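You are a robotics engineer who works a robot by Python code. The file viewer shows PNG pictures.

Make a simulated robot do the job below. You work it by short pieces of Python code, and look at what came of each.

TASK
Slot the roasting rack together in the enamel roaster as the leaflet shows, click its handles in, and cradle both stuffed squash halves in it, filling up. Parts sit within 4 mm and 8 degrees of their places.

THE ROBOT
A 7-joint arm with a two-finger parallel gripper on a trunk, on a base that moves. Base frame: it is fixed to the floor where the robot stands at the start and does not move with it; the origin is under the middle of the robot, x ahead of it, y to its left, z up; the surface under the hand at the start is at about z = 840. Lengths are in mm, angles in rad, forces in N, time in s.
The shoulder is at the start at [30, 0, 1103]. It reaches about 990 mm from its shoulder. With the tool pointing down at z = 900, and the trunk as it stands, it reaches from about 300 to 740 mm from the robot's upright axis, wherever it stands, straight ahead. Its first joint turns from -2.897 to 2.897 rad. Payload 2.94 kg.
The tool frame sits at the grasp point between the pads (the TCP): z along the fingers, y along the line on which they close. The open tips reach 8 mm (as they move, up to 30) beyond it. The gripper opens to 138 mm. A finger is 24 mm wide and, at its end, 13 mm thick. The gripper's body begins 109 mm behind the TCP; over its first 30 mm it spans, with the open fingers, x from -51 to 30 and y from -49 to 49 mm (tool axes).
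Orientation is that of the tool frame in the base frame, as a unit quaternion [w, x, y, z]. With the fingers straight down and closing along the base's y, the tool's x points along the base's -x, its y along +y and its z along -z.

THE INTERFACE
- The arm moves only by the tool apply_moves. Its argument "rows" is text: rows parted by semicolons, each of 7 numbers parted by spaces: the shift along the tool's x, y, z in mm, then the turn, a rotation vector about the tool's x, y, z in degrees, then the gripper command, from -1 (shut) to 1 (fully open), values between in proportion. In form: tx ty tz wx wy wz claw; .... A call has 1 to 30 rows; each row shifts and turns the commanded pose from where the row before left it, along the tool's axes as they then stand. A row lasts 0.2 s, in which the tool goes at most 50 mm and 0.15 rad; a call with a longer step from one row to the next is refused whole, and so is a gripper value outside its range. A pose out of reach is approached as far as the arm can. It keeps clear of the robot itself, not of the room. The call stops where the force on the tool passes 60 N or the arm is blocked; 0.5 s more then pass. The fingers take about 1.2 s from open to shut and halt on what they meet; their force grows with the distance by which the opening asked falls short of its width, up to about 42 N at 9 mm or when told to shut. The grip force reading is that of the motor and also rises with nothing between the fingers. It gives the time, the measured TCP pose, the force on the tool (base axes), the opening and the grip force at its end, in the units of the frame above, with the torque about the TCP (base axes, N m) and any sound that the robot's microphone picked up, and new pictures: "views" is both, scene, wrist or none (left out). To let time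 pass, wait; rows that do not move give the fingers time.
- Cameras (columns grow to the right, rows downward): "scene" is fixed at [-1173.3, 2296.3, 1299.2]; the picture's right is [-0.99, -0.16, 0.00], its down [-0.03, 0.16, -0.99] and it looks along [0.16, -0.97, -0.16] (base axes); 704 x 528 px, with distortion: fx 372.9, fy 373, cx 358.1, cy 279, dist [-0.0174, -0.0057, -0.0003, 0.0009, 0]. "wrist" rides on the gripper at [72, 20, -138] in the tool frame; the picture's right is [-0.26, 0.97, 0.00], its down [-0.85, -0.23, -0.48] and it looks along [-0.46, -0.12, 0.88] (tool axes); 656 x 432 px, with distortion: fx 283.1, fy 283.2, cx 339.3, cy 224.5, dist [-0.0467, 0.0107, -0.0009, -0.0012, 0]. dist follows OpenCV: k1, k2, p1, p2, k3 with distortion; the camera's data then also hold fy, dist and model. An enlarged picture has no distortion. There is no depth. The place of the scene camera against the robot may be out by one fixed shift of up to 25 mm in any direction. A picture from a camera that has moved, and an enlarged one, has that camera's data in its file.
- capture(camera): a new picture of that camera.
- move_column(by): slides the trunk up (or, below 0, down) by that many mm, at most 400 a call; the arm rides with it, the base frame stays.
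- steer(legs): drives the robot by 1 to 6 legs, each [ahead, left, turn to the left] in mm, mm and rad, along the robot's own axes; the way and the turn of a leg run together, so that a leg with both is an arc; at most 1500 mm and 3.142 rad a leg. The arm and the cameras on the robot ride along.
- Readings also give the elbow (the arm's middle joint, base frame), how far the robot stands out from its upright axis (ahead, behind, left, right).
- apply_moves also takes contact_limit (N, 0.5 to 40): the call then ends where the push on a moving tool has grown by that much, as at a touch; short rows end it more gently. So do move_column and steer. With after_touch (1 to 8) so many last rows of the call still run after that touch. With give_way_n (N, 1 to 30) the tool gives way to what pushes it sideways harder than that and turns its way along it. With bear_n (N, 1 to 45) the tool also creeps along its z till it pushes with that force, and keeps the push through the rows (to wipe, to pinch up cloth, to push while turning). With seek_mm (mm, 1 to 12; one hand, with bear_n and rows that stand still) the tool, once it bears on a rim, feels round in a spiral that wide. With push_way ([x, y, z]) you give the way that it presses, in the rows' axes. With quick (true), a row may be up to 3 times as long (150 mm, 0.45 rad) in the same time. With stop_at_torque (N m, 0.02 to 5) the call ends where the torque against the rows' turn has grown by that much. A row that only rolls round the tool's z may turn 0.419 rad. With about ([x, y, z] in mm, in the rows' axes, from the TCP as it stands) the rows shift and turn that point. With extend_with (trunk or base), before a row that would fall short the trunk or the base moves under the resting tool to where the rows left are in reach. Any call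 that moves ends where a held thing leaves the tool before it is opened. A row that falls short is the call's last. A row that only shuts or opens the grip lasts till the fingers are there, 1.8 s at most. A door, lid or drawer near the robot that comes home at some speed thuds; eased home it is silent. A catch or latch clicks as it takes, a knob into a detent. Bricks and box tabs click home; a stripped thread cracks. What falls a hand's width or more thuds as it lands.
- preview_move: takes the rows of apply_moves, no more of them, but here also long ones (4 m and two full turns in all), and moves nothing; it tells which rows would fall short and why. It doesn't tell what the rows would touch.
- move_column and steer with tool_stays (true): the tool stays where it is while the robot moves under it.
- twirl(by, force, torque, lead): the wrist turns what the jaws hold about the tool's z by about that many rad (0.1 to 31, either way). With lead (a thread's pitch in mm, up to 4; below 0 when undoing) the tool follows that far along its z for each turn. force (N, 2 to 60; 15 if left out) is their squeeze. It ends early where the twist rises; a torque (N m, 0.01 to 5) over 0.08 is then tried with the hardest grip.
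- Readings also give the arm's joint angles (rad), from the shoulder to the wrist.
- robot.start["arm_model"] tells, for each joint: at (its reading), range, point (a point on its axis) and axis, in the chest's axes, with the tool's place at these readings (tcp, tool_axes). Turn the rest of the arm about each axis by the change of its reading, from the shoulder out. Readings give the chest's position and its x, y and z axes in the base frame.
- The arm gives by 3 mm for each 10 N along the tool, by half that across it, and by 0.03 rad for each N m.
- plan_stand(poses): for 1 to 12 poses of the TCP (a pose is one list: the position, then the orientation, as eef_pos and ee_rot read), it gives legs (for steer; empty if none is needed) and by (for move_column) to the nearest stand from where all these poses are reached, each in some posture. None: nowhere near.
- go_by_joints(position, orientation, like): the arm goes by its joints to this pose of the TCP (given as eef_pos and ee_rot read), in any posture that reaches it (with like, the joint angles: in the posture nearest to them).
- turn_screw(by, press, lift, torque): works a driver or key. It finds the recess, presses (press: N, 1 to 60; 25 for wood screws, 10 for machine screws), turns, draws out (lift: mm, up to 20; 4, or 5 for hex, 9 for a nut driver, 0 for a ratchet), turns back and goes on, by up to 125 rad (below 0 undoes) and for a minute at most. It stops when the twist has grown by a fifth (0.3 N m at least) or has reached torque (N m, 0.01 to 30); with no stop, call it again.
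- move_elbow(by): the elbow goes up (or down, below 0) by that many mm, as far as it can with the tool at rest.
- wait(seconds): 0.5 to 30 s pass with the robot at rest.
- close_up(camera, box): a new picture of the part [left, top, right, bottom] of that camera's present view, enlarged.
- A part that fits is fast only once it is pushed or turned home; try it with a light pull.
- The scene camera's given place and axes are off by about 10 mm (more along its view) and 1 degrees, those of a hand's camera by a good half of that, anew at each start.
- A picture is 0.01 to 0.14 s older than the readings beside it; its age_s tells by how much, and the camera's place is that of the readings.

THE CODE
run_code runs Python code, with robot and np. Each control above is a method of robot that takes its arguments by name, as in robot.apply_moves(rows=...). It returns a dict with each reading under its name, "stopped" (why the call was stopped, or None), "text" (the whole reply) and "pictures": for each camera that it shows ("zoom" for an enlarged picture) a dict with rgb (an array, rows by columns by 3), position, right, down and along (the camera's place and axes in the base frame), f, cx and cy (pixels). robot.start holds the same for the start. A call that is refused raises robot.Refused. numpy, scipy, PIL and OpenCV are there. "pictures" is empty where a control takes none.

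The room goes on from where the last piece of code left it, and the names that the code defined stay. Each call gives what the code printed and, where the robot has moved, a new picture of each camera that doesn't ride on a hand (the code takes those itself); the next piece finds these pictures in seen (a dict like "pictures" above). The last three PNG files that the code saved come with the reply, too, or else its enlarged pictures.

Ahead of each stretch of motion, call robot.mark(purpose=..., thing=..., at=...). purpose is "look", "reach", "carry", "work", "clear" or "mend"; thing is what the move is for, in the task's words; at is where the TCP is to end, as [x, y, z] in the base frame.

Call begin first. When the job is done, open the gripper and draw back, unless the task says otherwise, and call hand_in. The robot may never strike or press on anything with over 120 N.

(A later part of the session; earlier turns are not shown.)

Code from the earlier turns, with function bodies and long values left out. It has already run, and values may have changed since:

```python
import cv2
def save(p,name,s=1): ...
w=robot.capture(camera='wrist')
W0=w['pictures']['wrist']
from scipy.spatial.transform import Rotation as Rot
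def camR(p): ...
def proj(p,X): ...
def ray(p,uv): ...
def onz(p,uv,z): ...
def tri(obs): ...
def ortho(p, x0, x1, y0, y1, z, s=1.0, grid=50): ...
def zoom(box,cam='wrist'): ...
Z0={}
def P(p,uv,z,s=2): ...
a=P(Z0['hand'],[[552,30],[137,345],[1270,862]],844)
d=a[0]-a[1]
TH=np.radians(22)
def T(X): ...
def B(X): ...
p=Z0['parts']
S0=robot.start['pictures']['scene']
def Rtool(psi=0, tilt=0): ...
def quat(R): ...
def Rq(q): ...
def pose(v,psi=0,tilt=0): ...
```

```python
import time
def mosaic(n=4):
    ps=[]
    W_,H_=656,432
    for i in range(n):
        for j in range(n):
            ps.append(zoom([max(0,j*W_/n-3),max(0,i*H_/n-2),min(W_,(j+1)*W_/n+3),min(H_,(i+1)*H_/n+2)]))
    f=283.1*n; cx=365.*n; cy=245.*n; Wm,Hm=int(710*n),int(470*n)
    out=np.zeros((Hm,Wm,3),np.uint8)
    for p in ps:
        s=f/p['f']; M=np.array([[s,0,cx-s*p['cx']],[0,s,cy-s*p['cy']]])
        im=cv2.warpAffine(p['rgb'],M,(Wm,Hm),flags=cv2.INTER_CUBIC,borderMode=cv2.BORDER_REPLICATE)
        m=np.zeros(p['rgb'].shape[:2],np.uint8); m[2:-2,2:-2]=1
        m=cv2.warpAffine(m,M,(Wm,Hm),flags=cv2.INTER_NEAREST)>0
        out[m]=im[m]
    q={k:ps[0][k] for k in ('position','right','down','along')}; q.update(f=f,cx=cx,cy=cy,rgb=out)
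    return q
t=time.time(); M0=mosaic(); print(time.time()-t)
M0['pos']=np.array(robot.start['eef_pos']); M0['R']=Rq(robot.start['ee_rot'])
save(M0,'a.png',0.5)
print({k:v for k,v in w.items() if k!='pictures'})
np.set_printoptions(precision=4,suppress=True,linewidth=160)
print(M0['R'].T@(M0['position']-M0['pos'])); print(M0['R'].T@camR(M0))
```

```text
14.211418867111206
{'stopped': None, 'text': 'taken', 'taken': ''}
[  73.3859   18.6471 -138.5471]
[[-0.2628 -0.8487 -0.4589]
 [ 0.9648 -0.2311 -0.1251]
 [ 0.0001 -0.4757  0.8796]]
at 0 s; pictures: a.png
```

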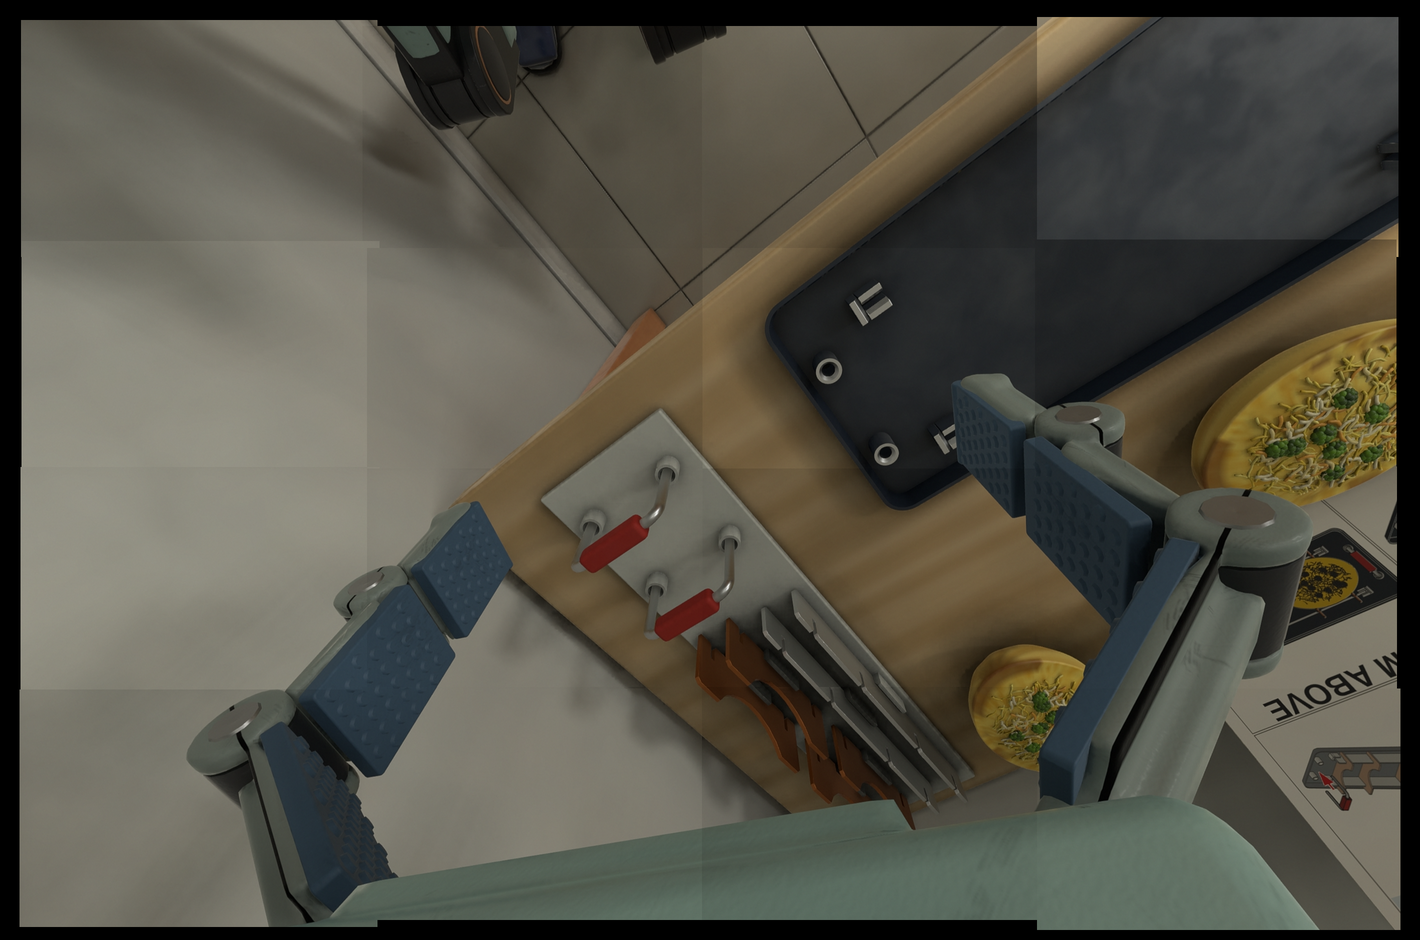

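```python
np.set_printoptions(precision=1,suppress=True,linewidth=160)
def orthoT(p,v0,v1,u0,u1,z,s=1.0,grid=50,gain=1.0):
    q=dict(p); Rz=Rot.from_euler('z',-TH).as_matrix()
    for k in ('position','right','down','along'): q[k]=Rz@np.array(p[k])
    if gain!=1: q['rgb']=np.clip(p['rgb']*gain,0,255).astype(np.uint8)
    return ortho(q,v0,v1,u0,u1,z,s,grid)
save(orthoT(M0,380,640,-360,120,840,2.5,20),'a.png')
save(orthoT(M0,-300,600,-500,300,0,1,50),'b.png')
```

```text
at 0 s; pictures: a.png, b.png
```

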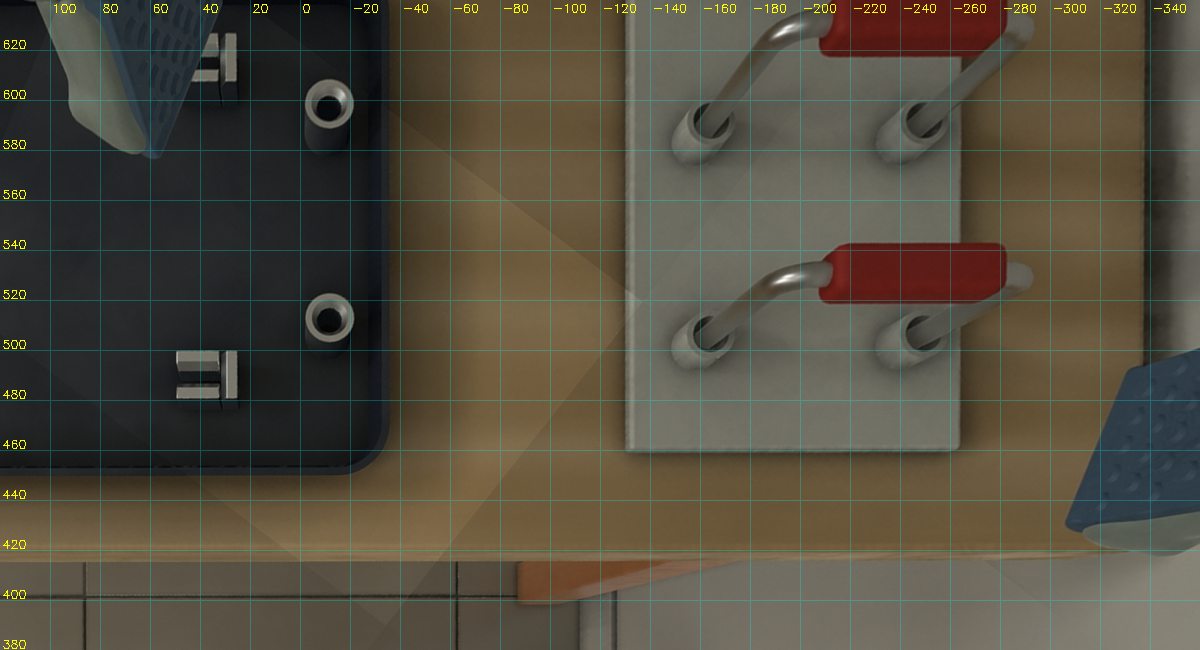

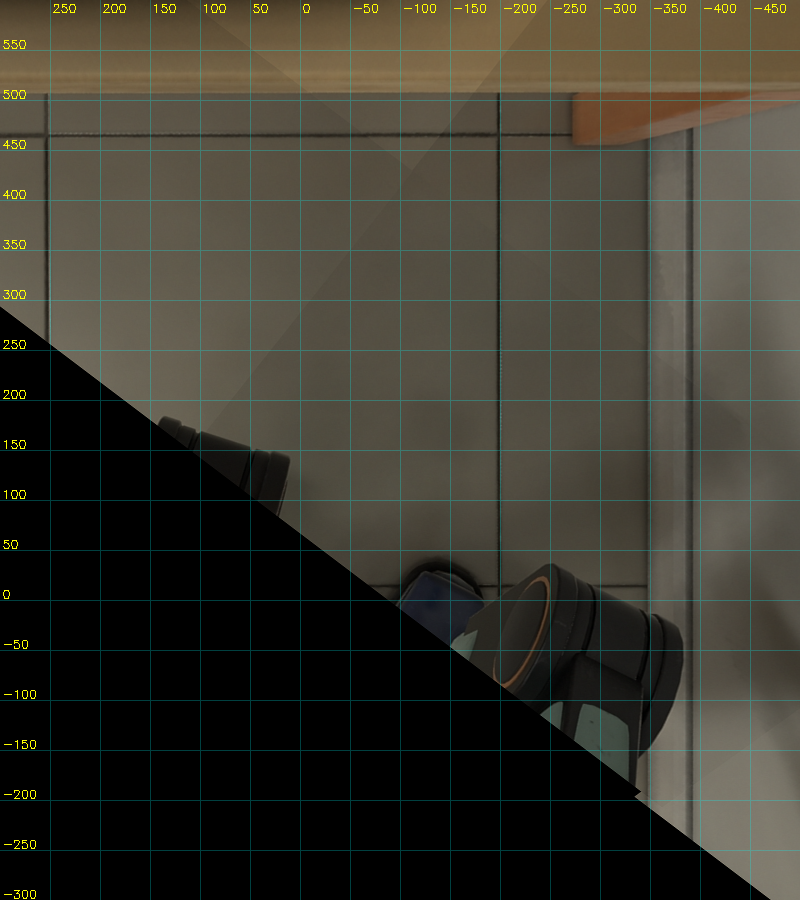

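```python
D=B([115,-30,0])[0,:2]; th=TH
c,s=np.cos(-th/2),np.sin(-th/2)
d=np.array([c*D[0]-s*D[1],s*D[0]+c*D[1]])*(th/2)/np.sin(th/2)
robot.mark(purpose='reach',thing='first rail of the roasting rack',at=[float(x) for x in B([530,93,1114])[0]])
r=robot.steer(legs=[[float(d[0]),float(d[1]),float(th)]])
print(r['text']); LAST=r
def snap(n=4):
    M=mosaic(n); M['pos']=np.array(LAST['eef_pos']); M['R']=Rq(LAST['ee_rot']); M['grip']=LAST['grip_width']
    return M
M1=snap(); save(M1,'a.png',0.5)
np.set_printoptions(precision=4,suppress=True,linewidth=160)
print(M1['R'].T@(M1['position']-M1['pos'])); print(M1['R'].T@camR(M1))
```

```text
time: 1.7
eef_pos: [457.1, 284.4, 1114.0]
ee_rot: [0.0, -0.19, 0.982, -0.001]
contact_force: [0.7, -1.0, 0.1]
moment: [-0.01, 0.02, 0.0]
grip_width: 137.9
gripper_force: 0.1
joint angles: [-0.41, 0.072, -0.108, 1.806, 0.007, 1.262, 0.3]
elbow: [192.4, 64.7, 1459.9]
trunk travel left (down, up): [-323.0, 131.0]
robot x, y, heading: [117.5, 17.9, 0.383]
stands out: [466.0, 283.0, 283.0, 283.0]
chest position: [118.5, 15.6, 1103.5]
chest axes: [[0.9277, 0.3734, 0.0001], [-0.3734, 0.9277, 0.0], [-0.0001, 0.0, 1.0]]
[  72.719    18.7049 -137.2094]
[[-0.2607 -0.8487 -0.4602]
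 [ 0.9654 -0.2306 -0.1216]
 [-0.0029 -0.476   0.8795]]
at 2 s; pictures: scene, a.png
```

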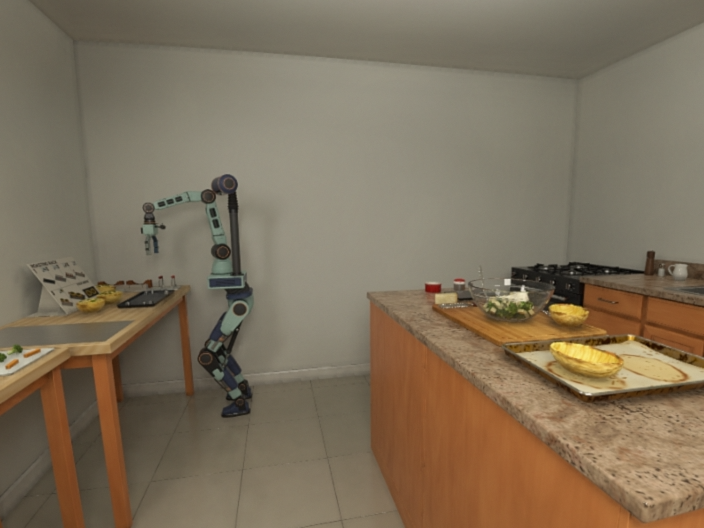

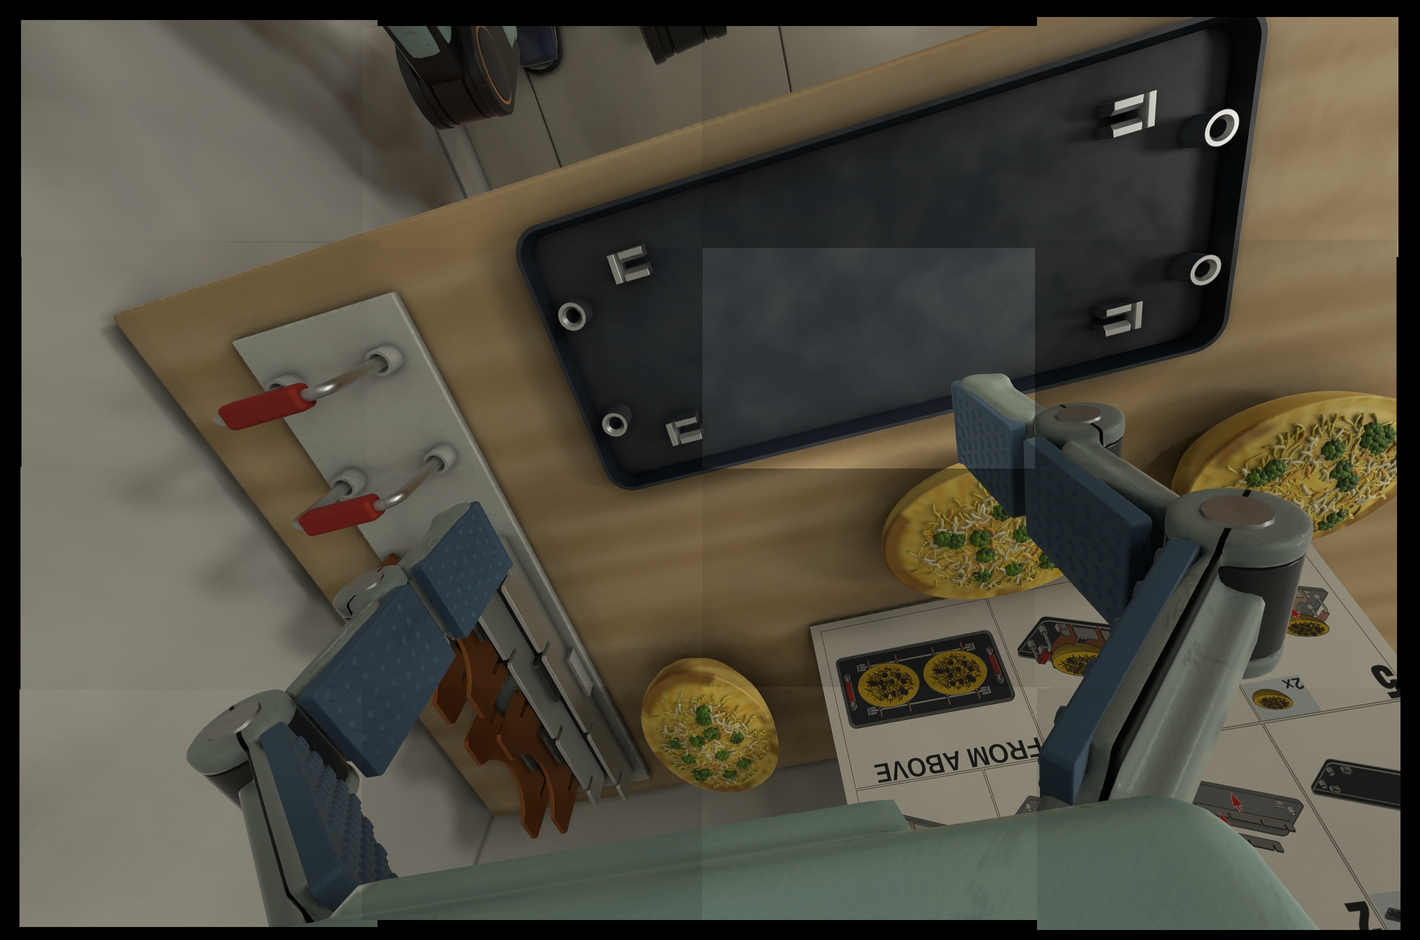

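```python
z=zoom([385,285,475,345]); save(np.ascontiguousarray(z['rgb'][::-1,::-1]),'a.png',2)
save(orthoT(M1,420,1000,-300,600,895,1.5,50,1.3),'b.png')
save(orthoT(M1,440,650,-50,420,865,3,20,1.3),'c.png')
print(M0['position'],M1['position']); print(Rot.from_matrix(camR(M1)@camR(M0).T).as_rotvec())
```

```text
[ 341.9  142.4 1252.3] [ 382.6  274.9 1251.2]
[0.0006 0.0014 0.3825]
at 2 s; pictures: a.png, b.png, c.png
```

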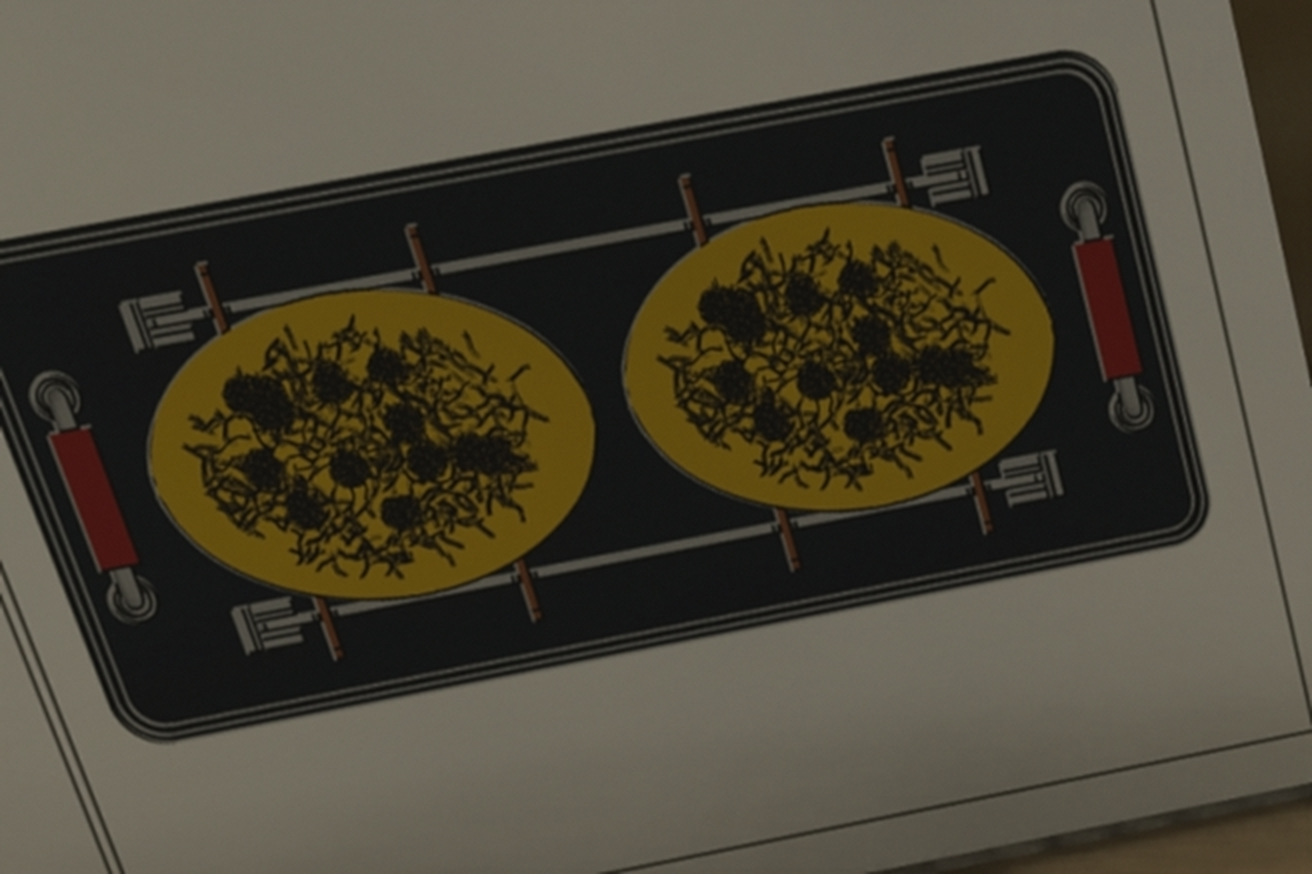

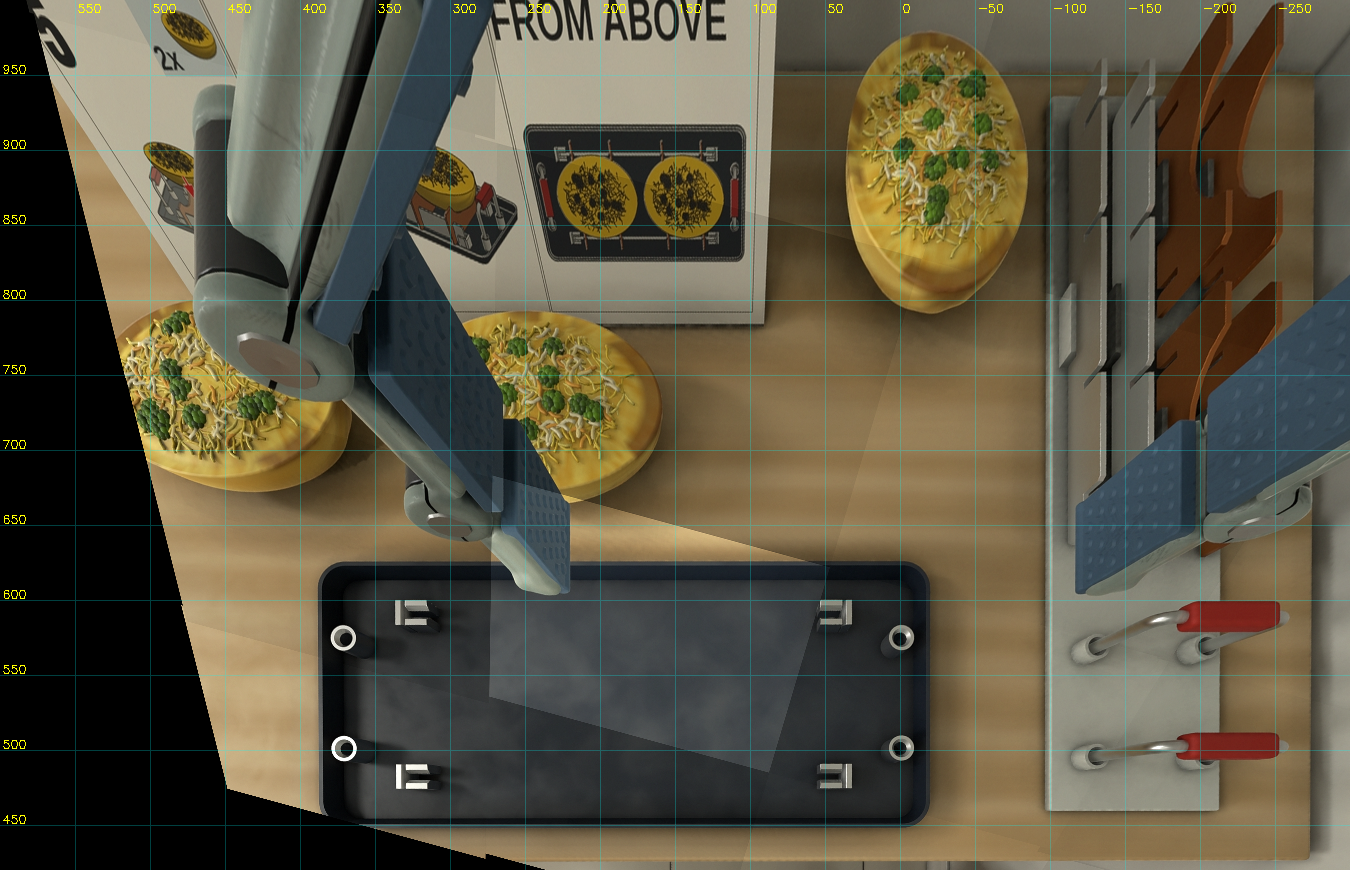

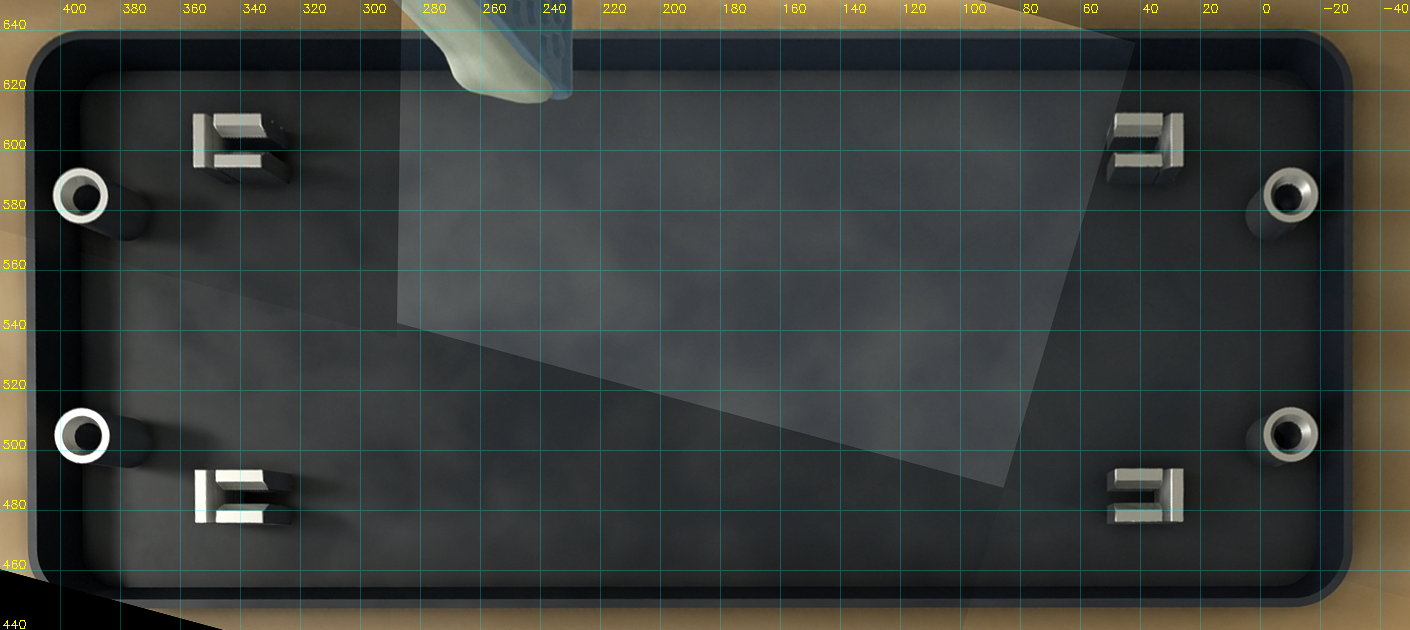

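```python
from scipy.spatial.transform import Slerp
np.set_printoptions(precision=2,suppress=True,linewidth=160)
def claw(wd): return float(np.clip(wd/69.-1,-1,1))
def fmt(rows): return '; '.join(' '.join('%.3f'%x for x in r) for r in rows)
def to_rows(p0,R0,Ps,Rs,gs):
    rows=[]
    for p,R,g in zip(Ps,Rs,gs):
        rows.append(list(R0.T@(p-p0))+list(np.degrees(Rot.from_matrix(R0.T@R).as_rotvec()))+[g]); p0,R0=p,R
    return rows
def path(p0,R0,wps,vmax=45,wmax=0.14,acc=18,blend=25,vend=None):
    # wps: (table-frame point, R, opening); smooth path with rounded corners and eased ends
    Pn=[p0]+[B(w_[0])[0] for w_ in wps]; Rn=[R0]+[w_[1] for w_ in wps]
    L=[max(np.linalg.norm(Pn[i+1]-Pn[i]),Rot.from_matrix(Rn[i].T@Rn[i+1]).magnitude()*vmax/wmax,1e-3) for i in range(len(wps))]
    S=np.r_[0,np.cumsum(L)]; sl=Slerp(S,Rot.from_matrix(Rn)); Pn=np.array(Pn)
    n=1
    while True:
        v=np.array([min(vmax,acc*(i+0.7),(vend or acc)*(n-i-0.3)) for i in range(n)])
        if v.sum()>=S[-1]: break
        n+=1
    ss=np.cumsum(v)/v.sum()*S[-1]; Ps=[];Rs=[];gs=[]
    for s in ss:
        s=min(s,S[-1]); h=min(blend,s,S[-1]-s); k=np.clip(np.linspace(s-h,s+h,21),0,S[-1])
        Ps.append(np.array([np.interp(k,S,Pn[:,a]).mean() for a in range(3)])); Rs.append(sl(k).mean().as_matrix())
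        gs.append(claw(wps[min(len(wps)-1,np.searchsorted(S,s-1e-6)-1)][2]))
    return to_rows(p0,R0,Ps,Rs,gs)
def ang(R):
    # yaw, tilt, roll (deg) in the table frame
    e=Rot.from_matrix(R@np.diag([-1.,1,-1])).as_euler('ZYX',degrees=True); return np.array([e[0]-np.degrees(TH),-e[1],e[2]])
def show(r):
    print('t',r['time'],'T',T(np.array(r['eef_pos']))[0],'ang',ang(Rq(r['ee_rot'])),'F',T(np.array(r['contact_force']))[0],'M',T(np.array(r['moment']))[0],'w',r['grip_width'],'gf',r['gripper_force'],'stop',r['stopped'])
    print('  q',r['joint angles'],'trunk',r['trunk travel left (down, up)'])
    known=('time','eef_pos','ee_rot','contact_force','moment','grip_width','gripper_force','joint angles','elbow','trunk','robot x','stands out','chest')
    for l in r['text'].split('\n'):
        if not l.startswith(known): print('  >',l)
p0,R0=np.array(LAST['eef_pos']),Rq(LAST['ee_rot'])
for v,psi,tl in (([825,-147,960],0,0),([825,-147,890],0,0),([825,-180,960],0,0),([825,-180,890],0,0),([825,-180,970],0,8),([914,-248,885],0,25),([914,-248,960],0,25),([914,-214,960],0,25)):
    print(v,tl,robot.preview_move(rows=fmt(to_rows(p0,R0,[B(v)[0]],[Rtool(psi,tl)],[0])))['text'])
```

```text
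[825, -147, 960] 0 every row is in reach
[825, -147, 890] 0 every row is in reach
[825, -180, 960] 0 every row is in reach
[825, -180, 890] 0 every row is in reach
[825, -180, 970] 8 every row is in reach
[914, -248, 885] 25 every row is in reach
[914, -248, 960] 25 every row is in reach
[914, -214, 960] 25 every row is in reach
at 2 s; pictures: scene
```

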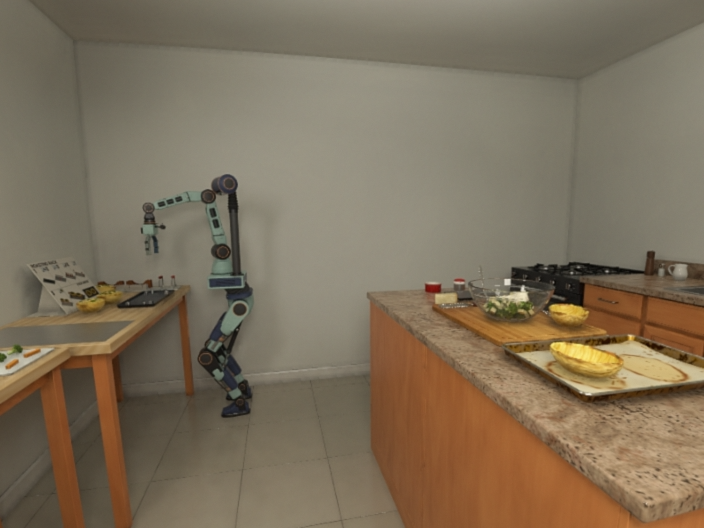

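```python
CMD=[np.array(LAST['eef_pos']),Rq(LAST['ee_rot'])]
LOG=[]
def run(rows,**kw):
    global LAST
    r=robot.apply_moves(rows=fmt(rows),**kw); LAST=r; LOG.append(r); show(r)
    p,R=CMD
    for w_ in rows:
        p=p+R@np.array(w_[:3]); R=R@Rot.from_rotvec(np.radians(w_[3:6])).as_matrix()
    CMD[0],CMD[1]=p,R
    print('  cmd',T(p)[0],ang(R))
    return r
def go(wps,kw={},**pk):
    return run(path(CMD[0],CMD[1],wps,**pk),**kw)
def mark(purpose,thing,v): robot.mark(purpose=purpose,thing=thing,at=[float(x) for x in B(v)[0]])
mark('reach','first rail of the roasting rack',[825,-147,890])
r=go([([760,-122,990],Rtool(0),20)])
M2=snap(); save(M2,'a.png',0.5)
np.set_printoptions(precision=4,suppress=True,linewidth=160)
print(M2['R'].T@(M2['position']-M2['pos'])); print(M2['R'].T@camR(M2))
np.set_printoptions(precision=2,suppress=True,linewidth=160)
def szoom(v,w_=100):
    uv=proj(S0,B(v))[0]; return zoom([uv[0]-w_/2,uv[1]-w_*3/8,uv[0]+w_/2,uv[1]+w_*3/8],'scene')
save(szoom([760,-122,990]),'b.png',1.6)
```

```text
t 4.2 T [ 760.78 -121.76  988.6 ] ang [ 0.15 -0.09  0.13] F [-0.26 -0.11  0.  ] M [ 0.03 -0.01  0.  ] w 19.6 gf 0.1 stop None
  q [0.044, 0.787, -0.199, 1.101, 0.148, 1.269, -0.23] trunk [-323.0, 131.0]
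  > joints allow a turn about the tool's z of: [3.491, -3.142]
  cmd [ 760. -122.  990.] [-0. -0.  0.]
[  74.7698   19.5467 -137.0366]
[[-0.266  -0.8478 -0.4588]
 [ 0.964  -0.2343 -0.1259]
 [-0.0008 -0.4758  0.8796]]
at 4 s; pictures: scene, a.png, b.png
```

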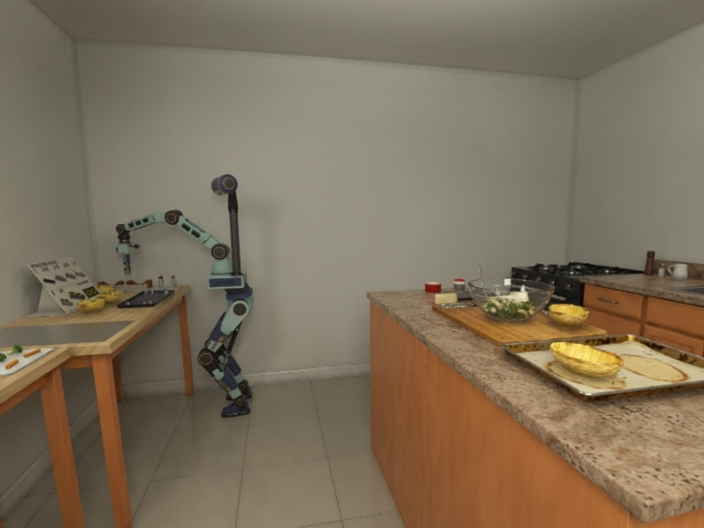

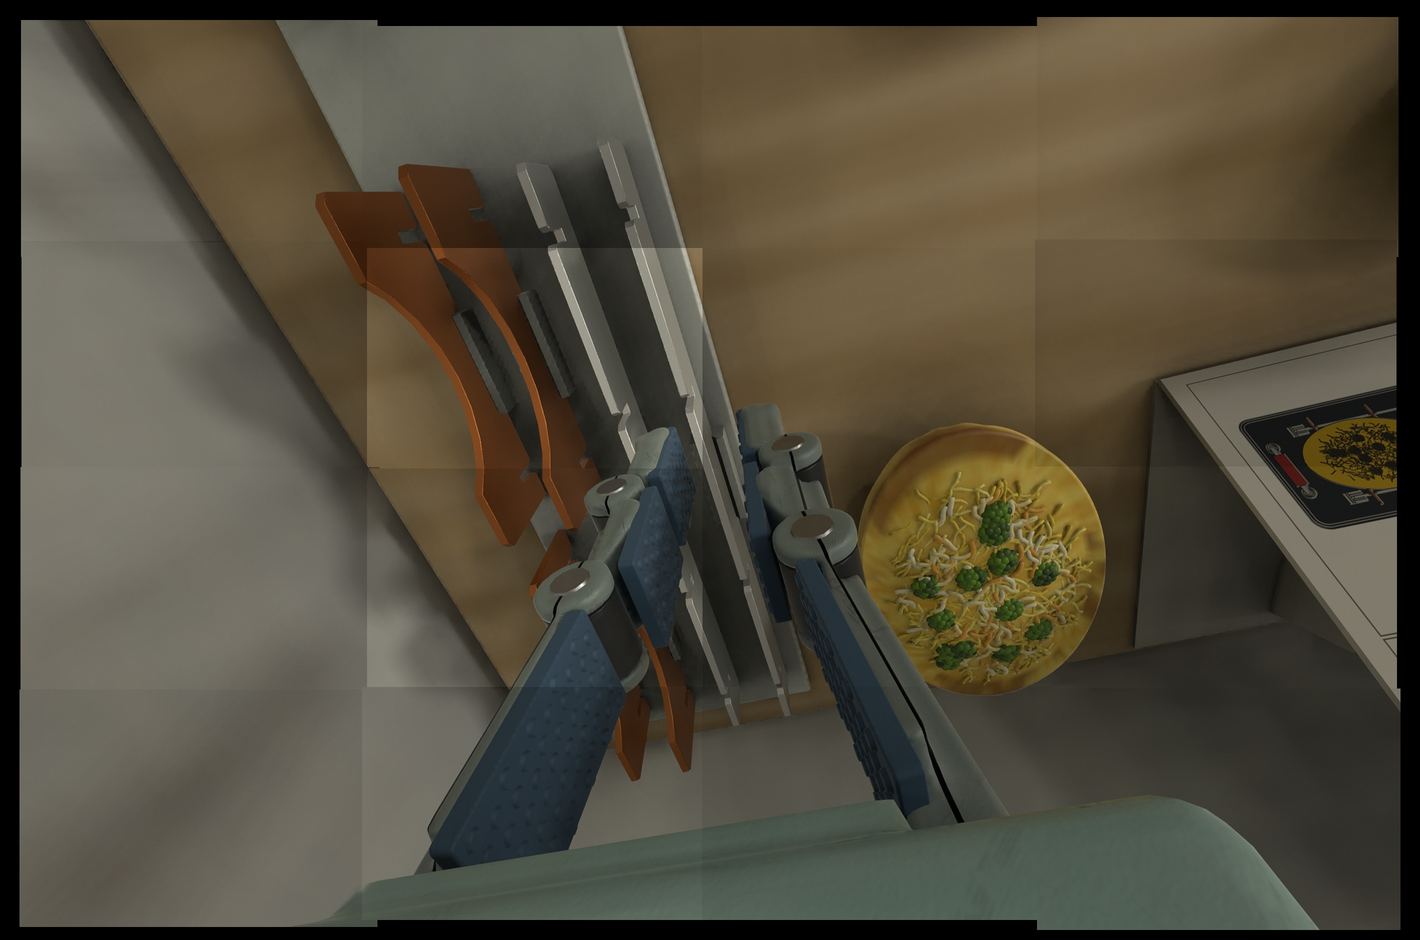

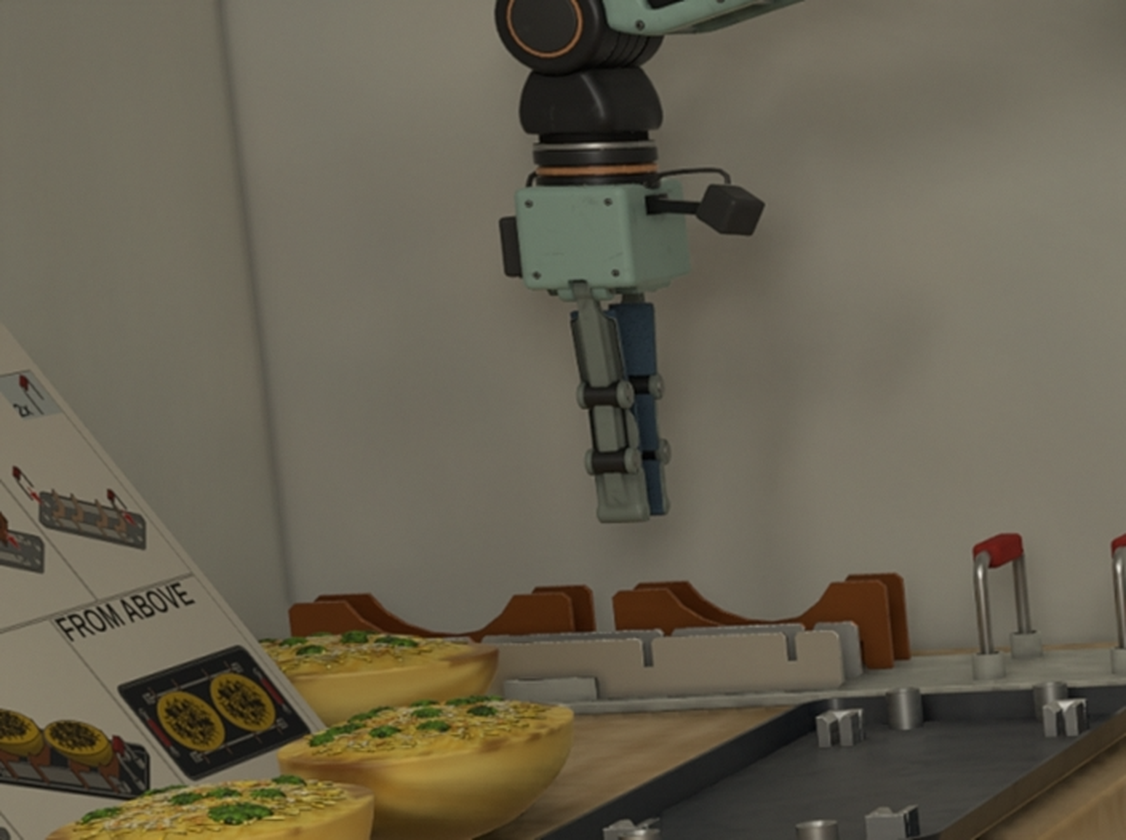

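```python
def crop(M,cx,cy,w_=300,h=None,s=4,gain=1.5,segs=None,pts=None,tick=20):
    h=h or w_; x0=int(cx-w_/2); y0=int(cy-h/2)
    A=np.array([[s,0,-x0*s],[0,s,-y0*s]],float)
    im=cv2.warpAffine(M['rgb'],A,(int(w_*s),int(h*s)),flags=cv2.INTER_CUBIC)
    im=np.clip(im*gain,0,255).astype(np.uint8)
    if tick:
        for x in range((x0//tick+1)*tick,x0+w_,tick):
            cv2.line(im,(int((x-x0)*s),0),(int((x-x0)*s),6),(255,255,0),1); cv2.putText(im,str(x),(int((x-x0)*s)-14,18),0,0.35,(255,255,0),1)
        for y in range((y0//tick+1)*tick,y0+h,tick):
            cv2.line(im,(0,int((y-y0)*s)),(6,int((y-y0)*s)),(255,255,0),1); cv2.putText(im,str(y),(8,int((y-y0)*s)+4),0,0.35,(255,255,0),1)
    if segs is not None:
        for a,b in segs:
            if min(a[0],b[0])<-5000: continue
            cv2.line(im,tuple(np.round((np.array(a)-[x0,y0])*s*16).astype(int).tolist()),tuple(np.round((np.array(b)-[x0,y0])*s*16).astype(int).tolist()),(0,255,0),1,cv2.LINE_AA,4)
    if pts is not None:
        for a in pts: cv2.circle(im,tuple(np.round((np.array(a)-[x0,y0])*s).astype(int).tolist()),2,(255,0,255),-1)
    return im
save(crop(M2,1000,580,760,660,1.8,tick=50),'a.png')
save(crop(M2,1400,1200,560,800,1.5,tick=50),'b.png')
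save(szoom([730,-180,880],60),'c.png',2)
```

```text
at 4 s; pictures: a.png, b.png, c.png
```

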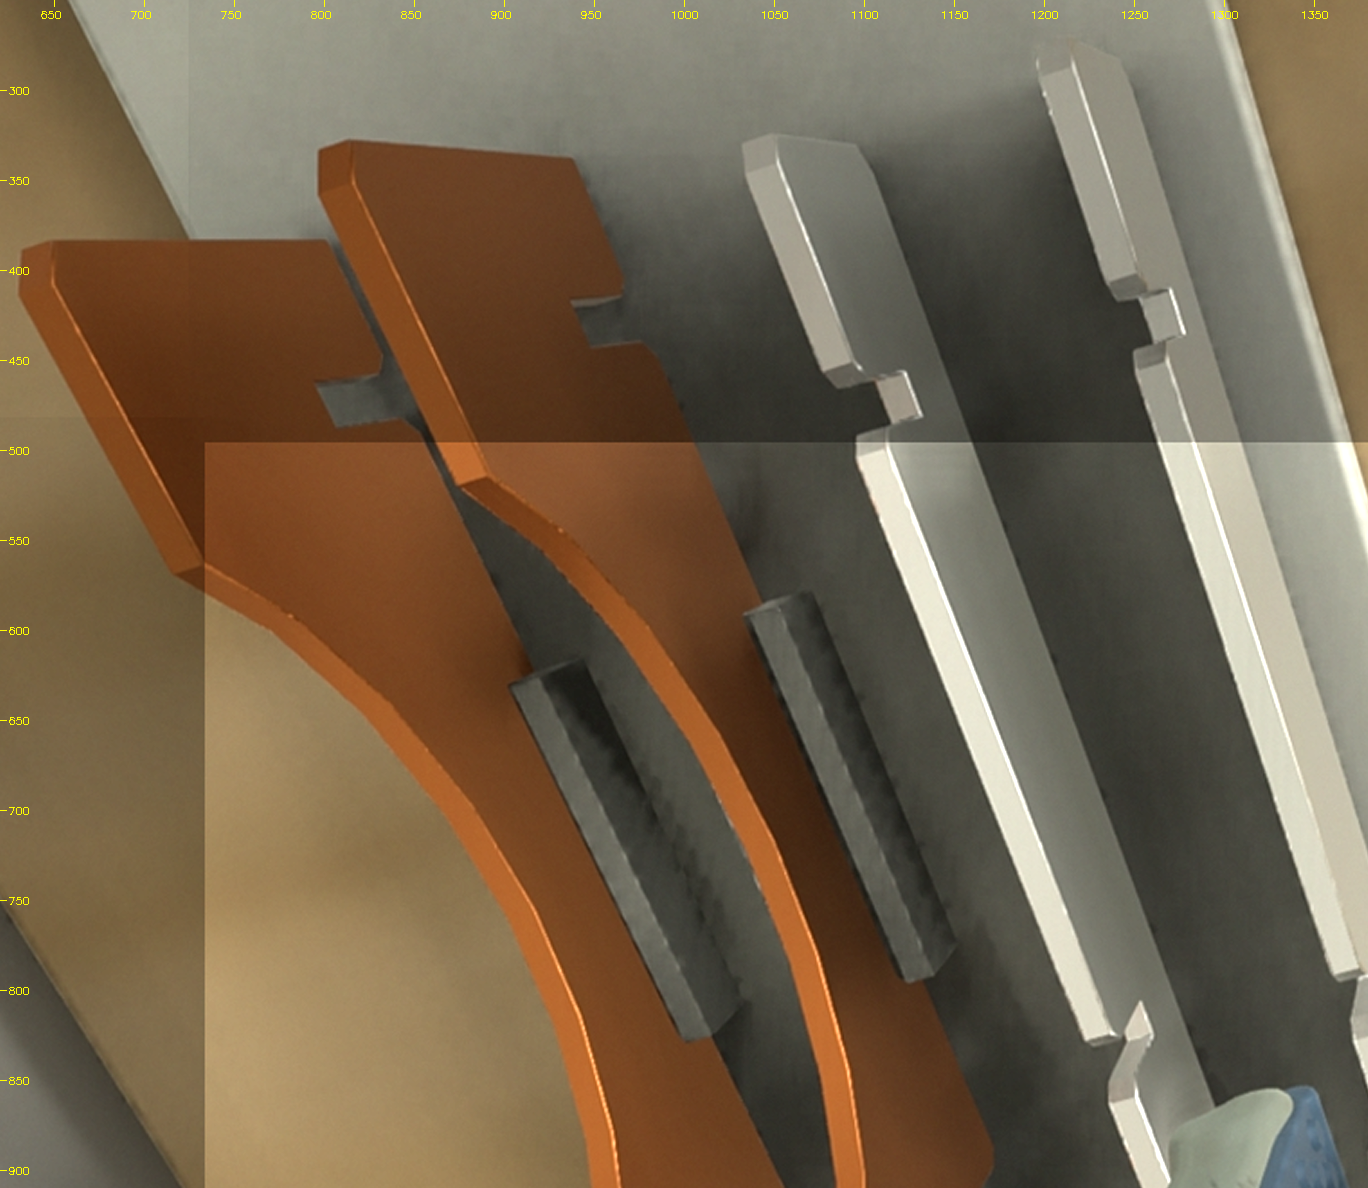

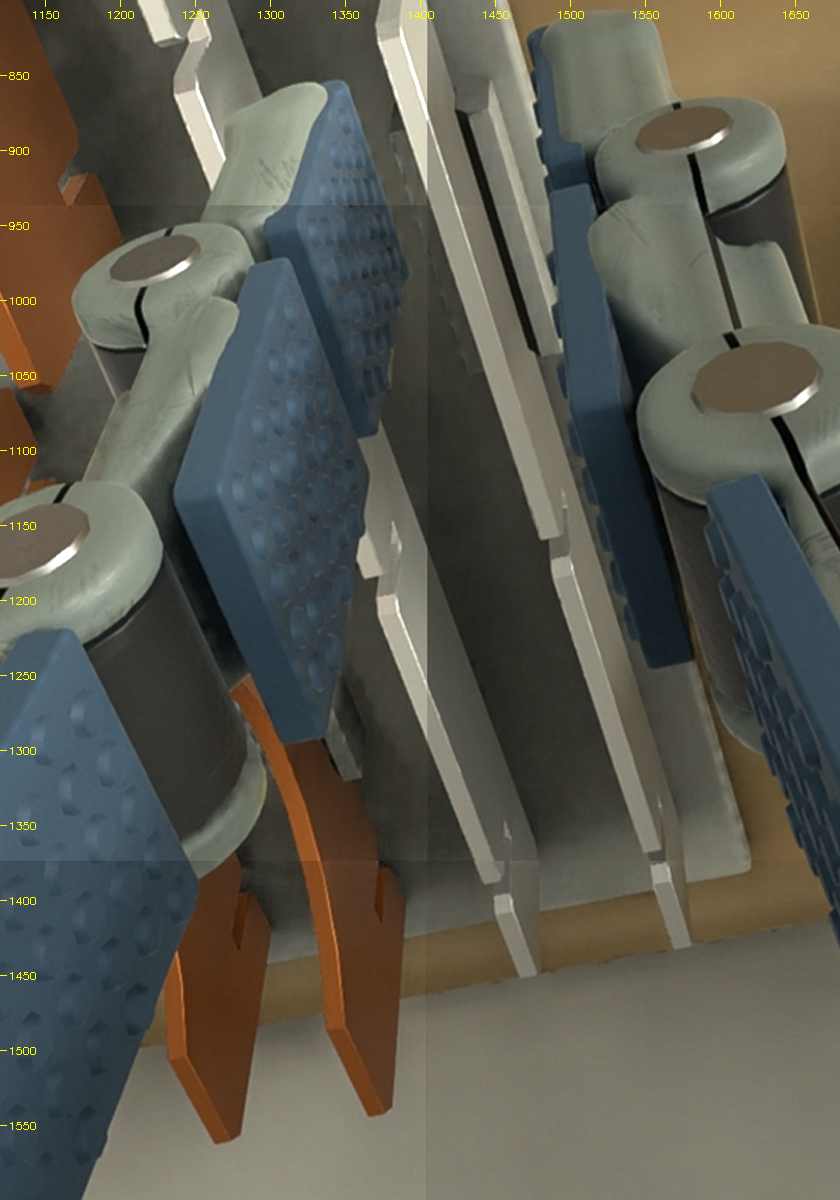

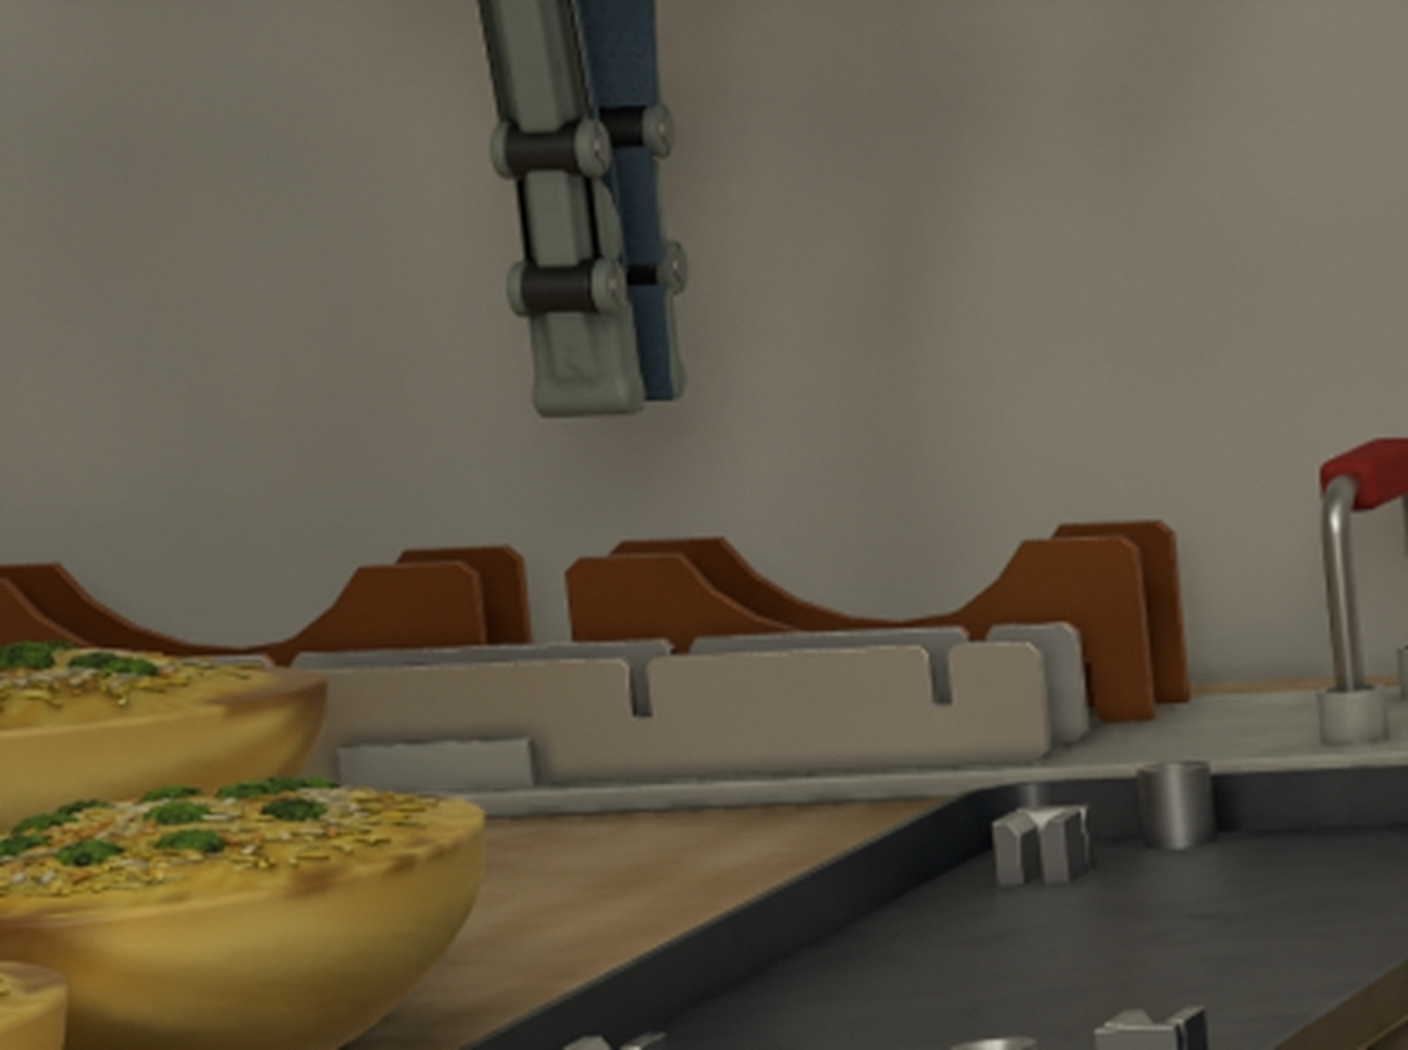

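```python
ca=lambda x,y:np.array([620+x/1.8,250+y/1.8]); cb=lambda x,y:np.array([1120+x/1.5,800+y/1.5]); c0=lambda x,y:(np.array([x,y])+0.5)/2-0.5
prs=[(ca(1056,73),c0(497,135)),(ca(1124,278),c0(543,180)),(ca(1151,365),c0(560,205)),(ca(1347,975),c0(705,357)),(cb(550,536),c0(890,564)),(cb(561,571),c0(903,578)),(cb(652,849),c0(1014,703)),(cb(660,879),c0(1025,714)),(cb(682,946),c0(1058,742)),
(ca(761,170),c0(391,193)),(ca(872,453),c0(455,260)),(cb(528,975),c0(962,780)),(ca(335,188),c0(268,293)),(ca(36,290),c0(168,350)),(ca(473,482),c0(338,356)),(ca(190,569),c0(238,410))]
for a,b in prs:
    X,e=tri([(M2,a),(Z0['parts'],b)]); print(T(X)[0],e)
def plane_view(M,U,v0,v1,z0,z1,s=8,gain=1.5,grid=10):
    vs=np.arange(v0,v1,1/s); zs=np.arange(z1,z0,-1/s); ZZ,VV=np.meshgrid(zs,vs,indexing='ij')
    uv=proj(M,B(np.c_[VV.ravel(),np.full(VV.size,U),ZZ.ravel()])).astype(np.float32)
    im=cv2.remap(M['rgb'],uv[:,0].reshape(VV.shape),uv[:,1].reshape(VV.shape),cv2.INTER_CUBIC); im=np.clip(im*gain,0,255).astype(np.uint8); ov=im.copy()
    for g in range(int(np.ceil(v0/grid))*grid,v1,grid): cv2.line(ov,(int((g-v0)*s),0),(int((g-v0)*s),9999),(0,255,255),1)
    for g in range(int(np.ceil(z0/grid))*grid,z1,grid): cv2.line(ov,(0,int((z1-g)*s)),(9999,int((z1-g)*s)),(0,255,255),1)
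    im=cv2.addWeighted(im,.75,ov,.25,0)
    for g in range(int(np.ceil(v0/grid))*grid,v1,grid): cv2.putText(im,str(g),(int((g-v0)*s)+2,12),0,0.4,(255,255,0),1)
    for g in range(int(np.ceil(z0/grid))*grid,z1,grid): cv2.putText(im,str(g),(2,int((z1-g)*s)-2),0,0.4,(255,255,0),1)
    return im
save(np.vstack([plane_view(M2,-246,645,820,835,910),plane_view(M0,-212,645,820,835,910)]),'a.png')
```

```text
[ 661.58 -144.14  884.88] [array([-5.4, -0. ]), array([ 1.7, -0.8])]
[ 680.92 -143.45  885.25] [array([-2.6,  0. ]), array([ 0.8, -0.4])]
[ 689.39 -143.62  886.88] [array([-4.3,  0. ]), array([ 1.4, -0.6])]
[ 759.76 -143.06  886.66] [array([0.1, 0. ]), array([-0.,  0.])]
[ 859.88 -142.06  891.39] [array([1.4, 0.2]), array([-0.7,  0.1])]
[ 867.76 -142.08  891.32] [array([1.7, 0.3]), array([-0.8,  0.1])]
[ 932.42 -140.88  896.23] [array([2.7, 0.9]), array([-1.4, -0.2])]
[ 943.46 -141.67  893.62] [array([2.6, 1. ]), array([-1.4, -0.2])]
[ 968.05 -141.79  889.74] [array([4.6, 2. ]), array([-2.5, -0.5])]
[ 661.52 -176.97  884.29] [array([-6.4,  0.3]), array([ 1.9, -1.1])]
[ 689.59 -176.36  885.9 ] [array([-5.7,  0.4]), array([ 1.8, -1. ])]
[ 964.24 -173.39  892.31] [array([2.9, 0.6]), array([-1.5,  0. ])]
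[ 654.19 -211.19  903.96] [array([-9.4,  1. ]), array([ 2.3, -1.9])]
[ 654.35 -243.88  904.05] [array([-10. ,   1.6]), array([ 2.2, -2.2])]
[ 681.33 -209.75  906.01] [array([-4.8,  0.7]), array([ 1.2, -1. ])]
[ 681.19 -242.06  906.09] [array([-6.6,  1.4]), array([ 1.5, -1.6])]
at 4 s; pictures: a.png
```

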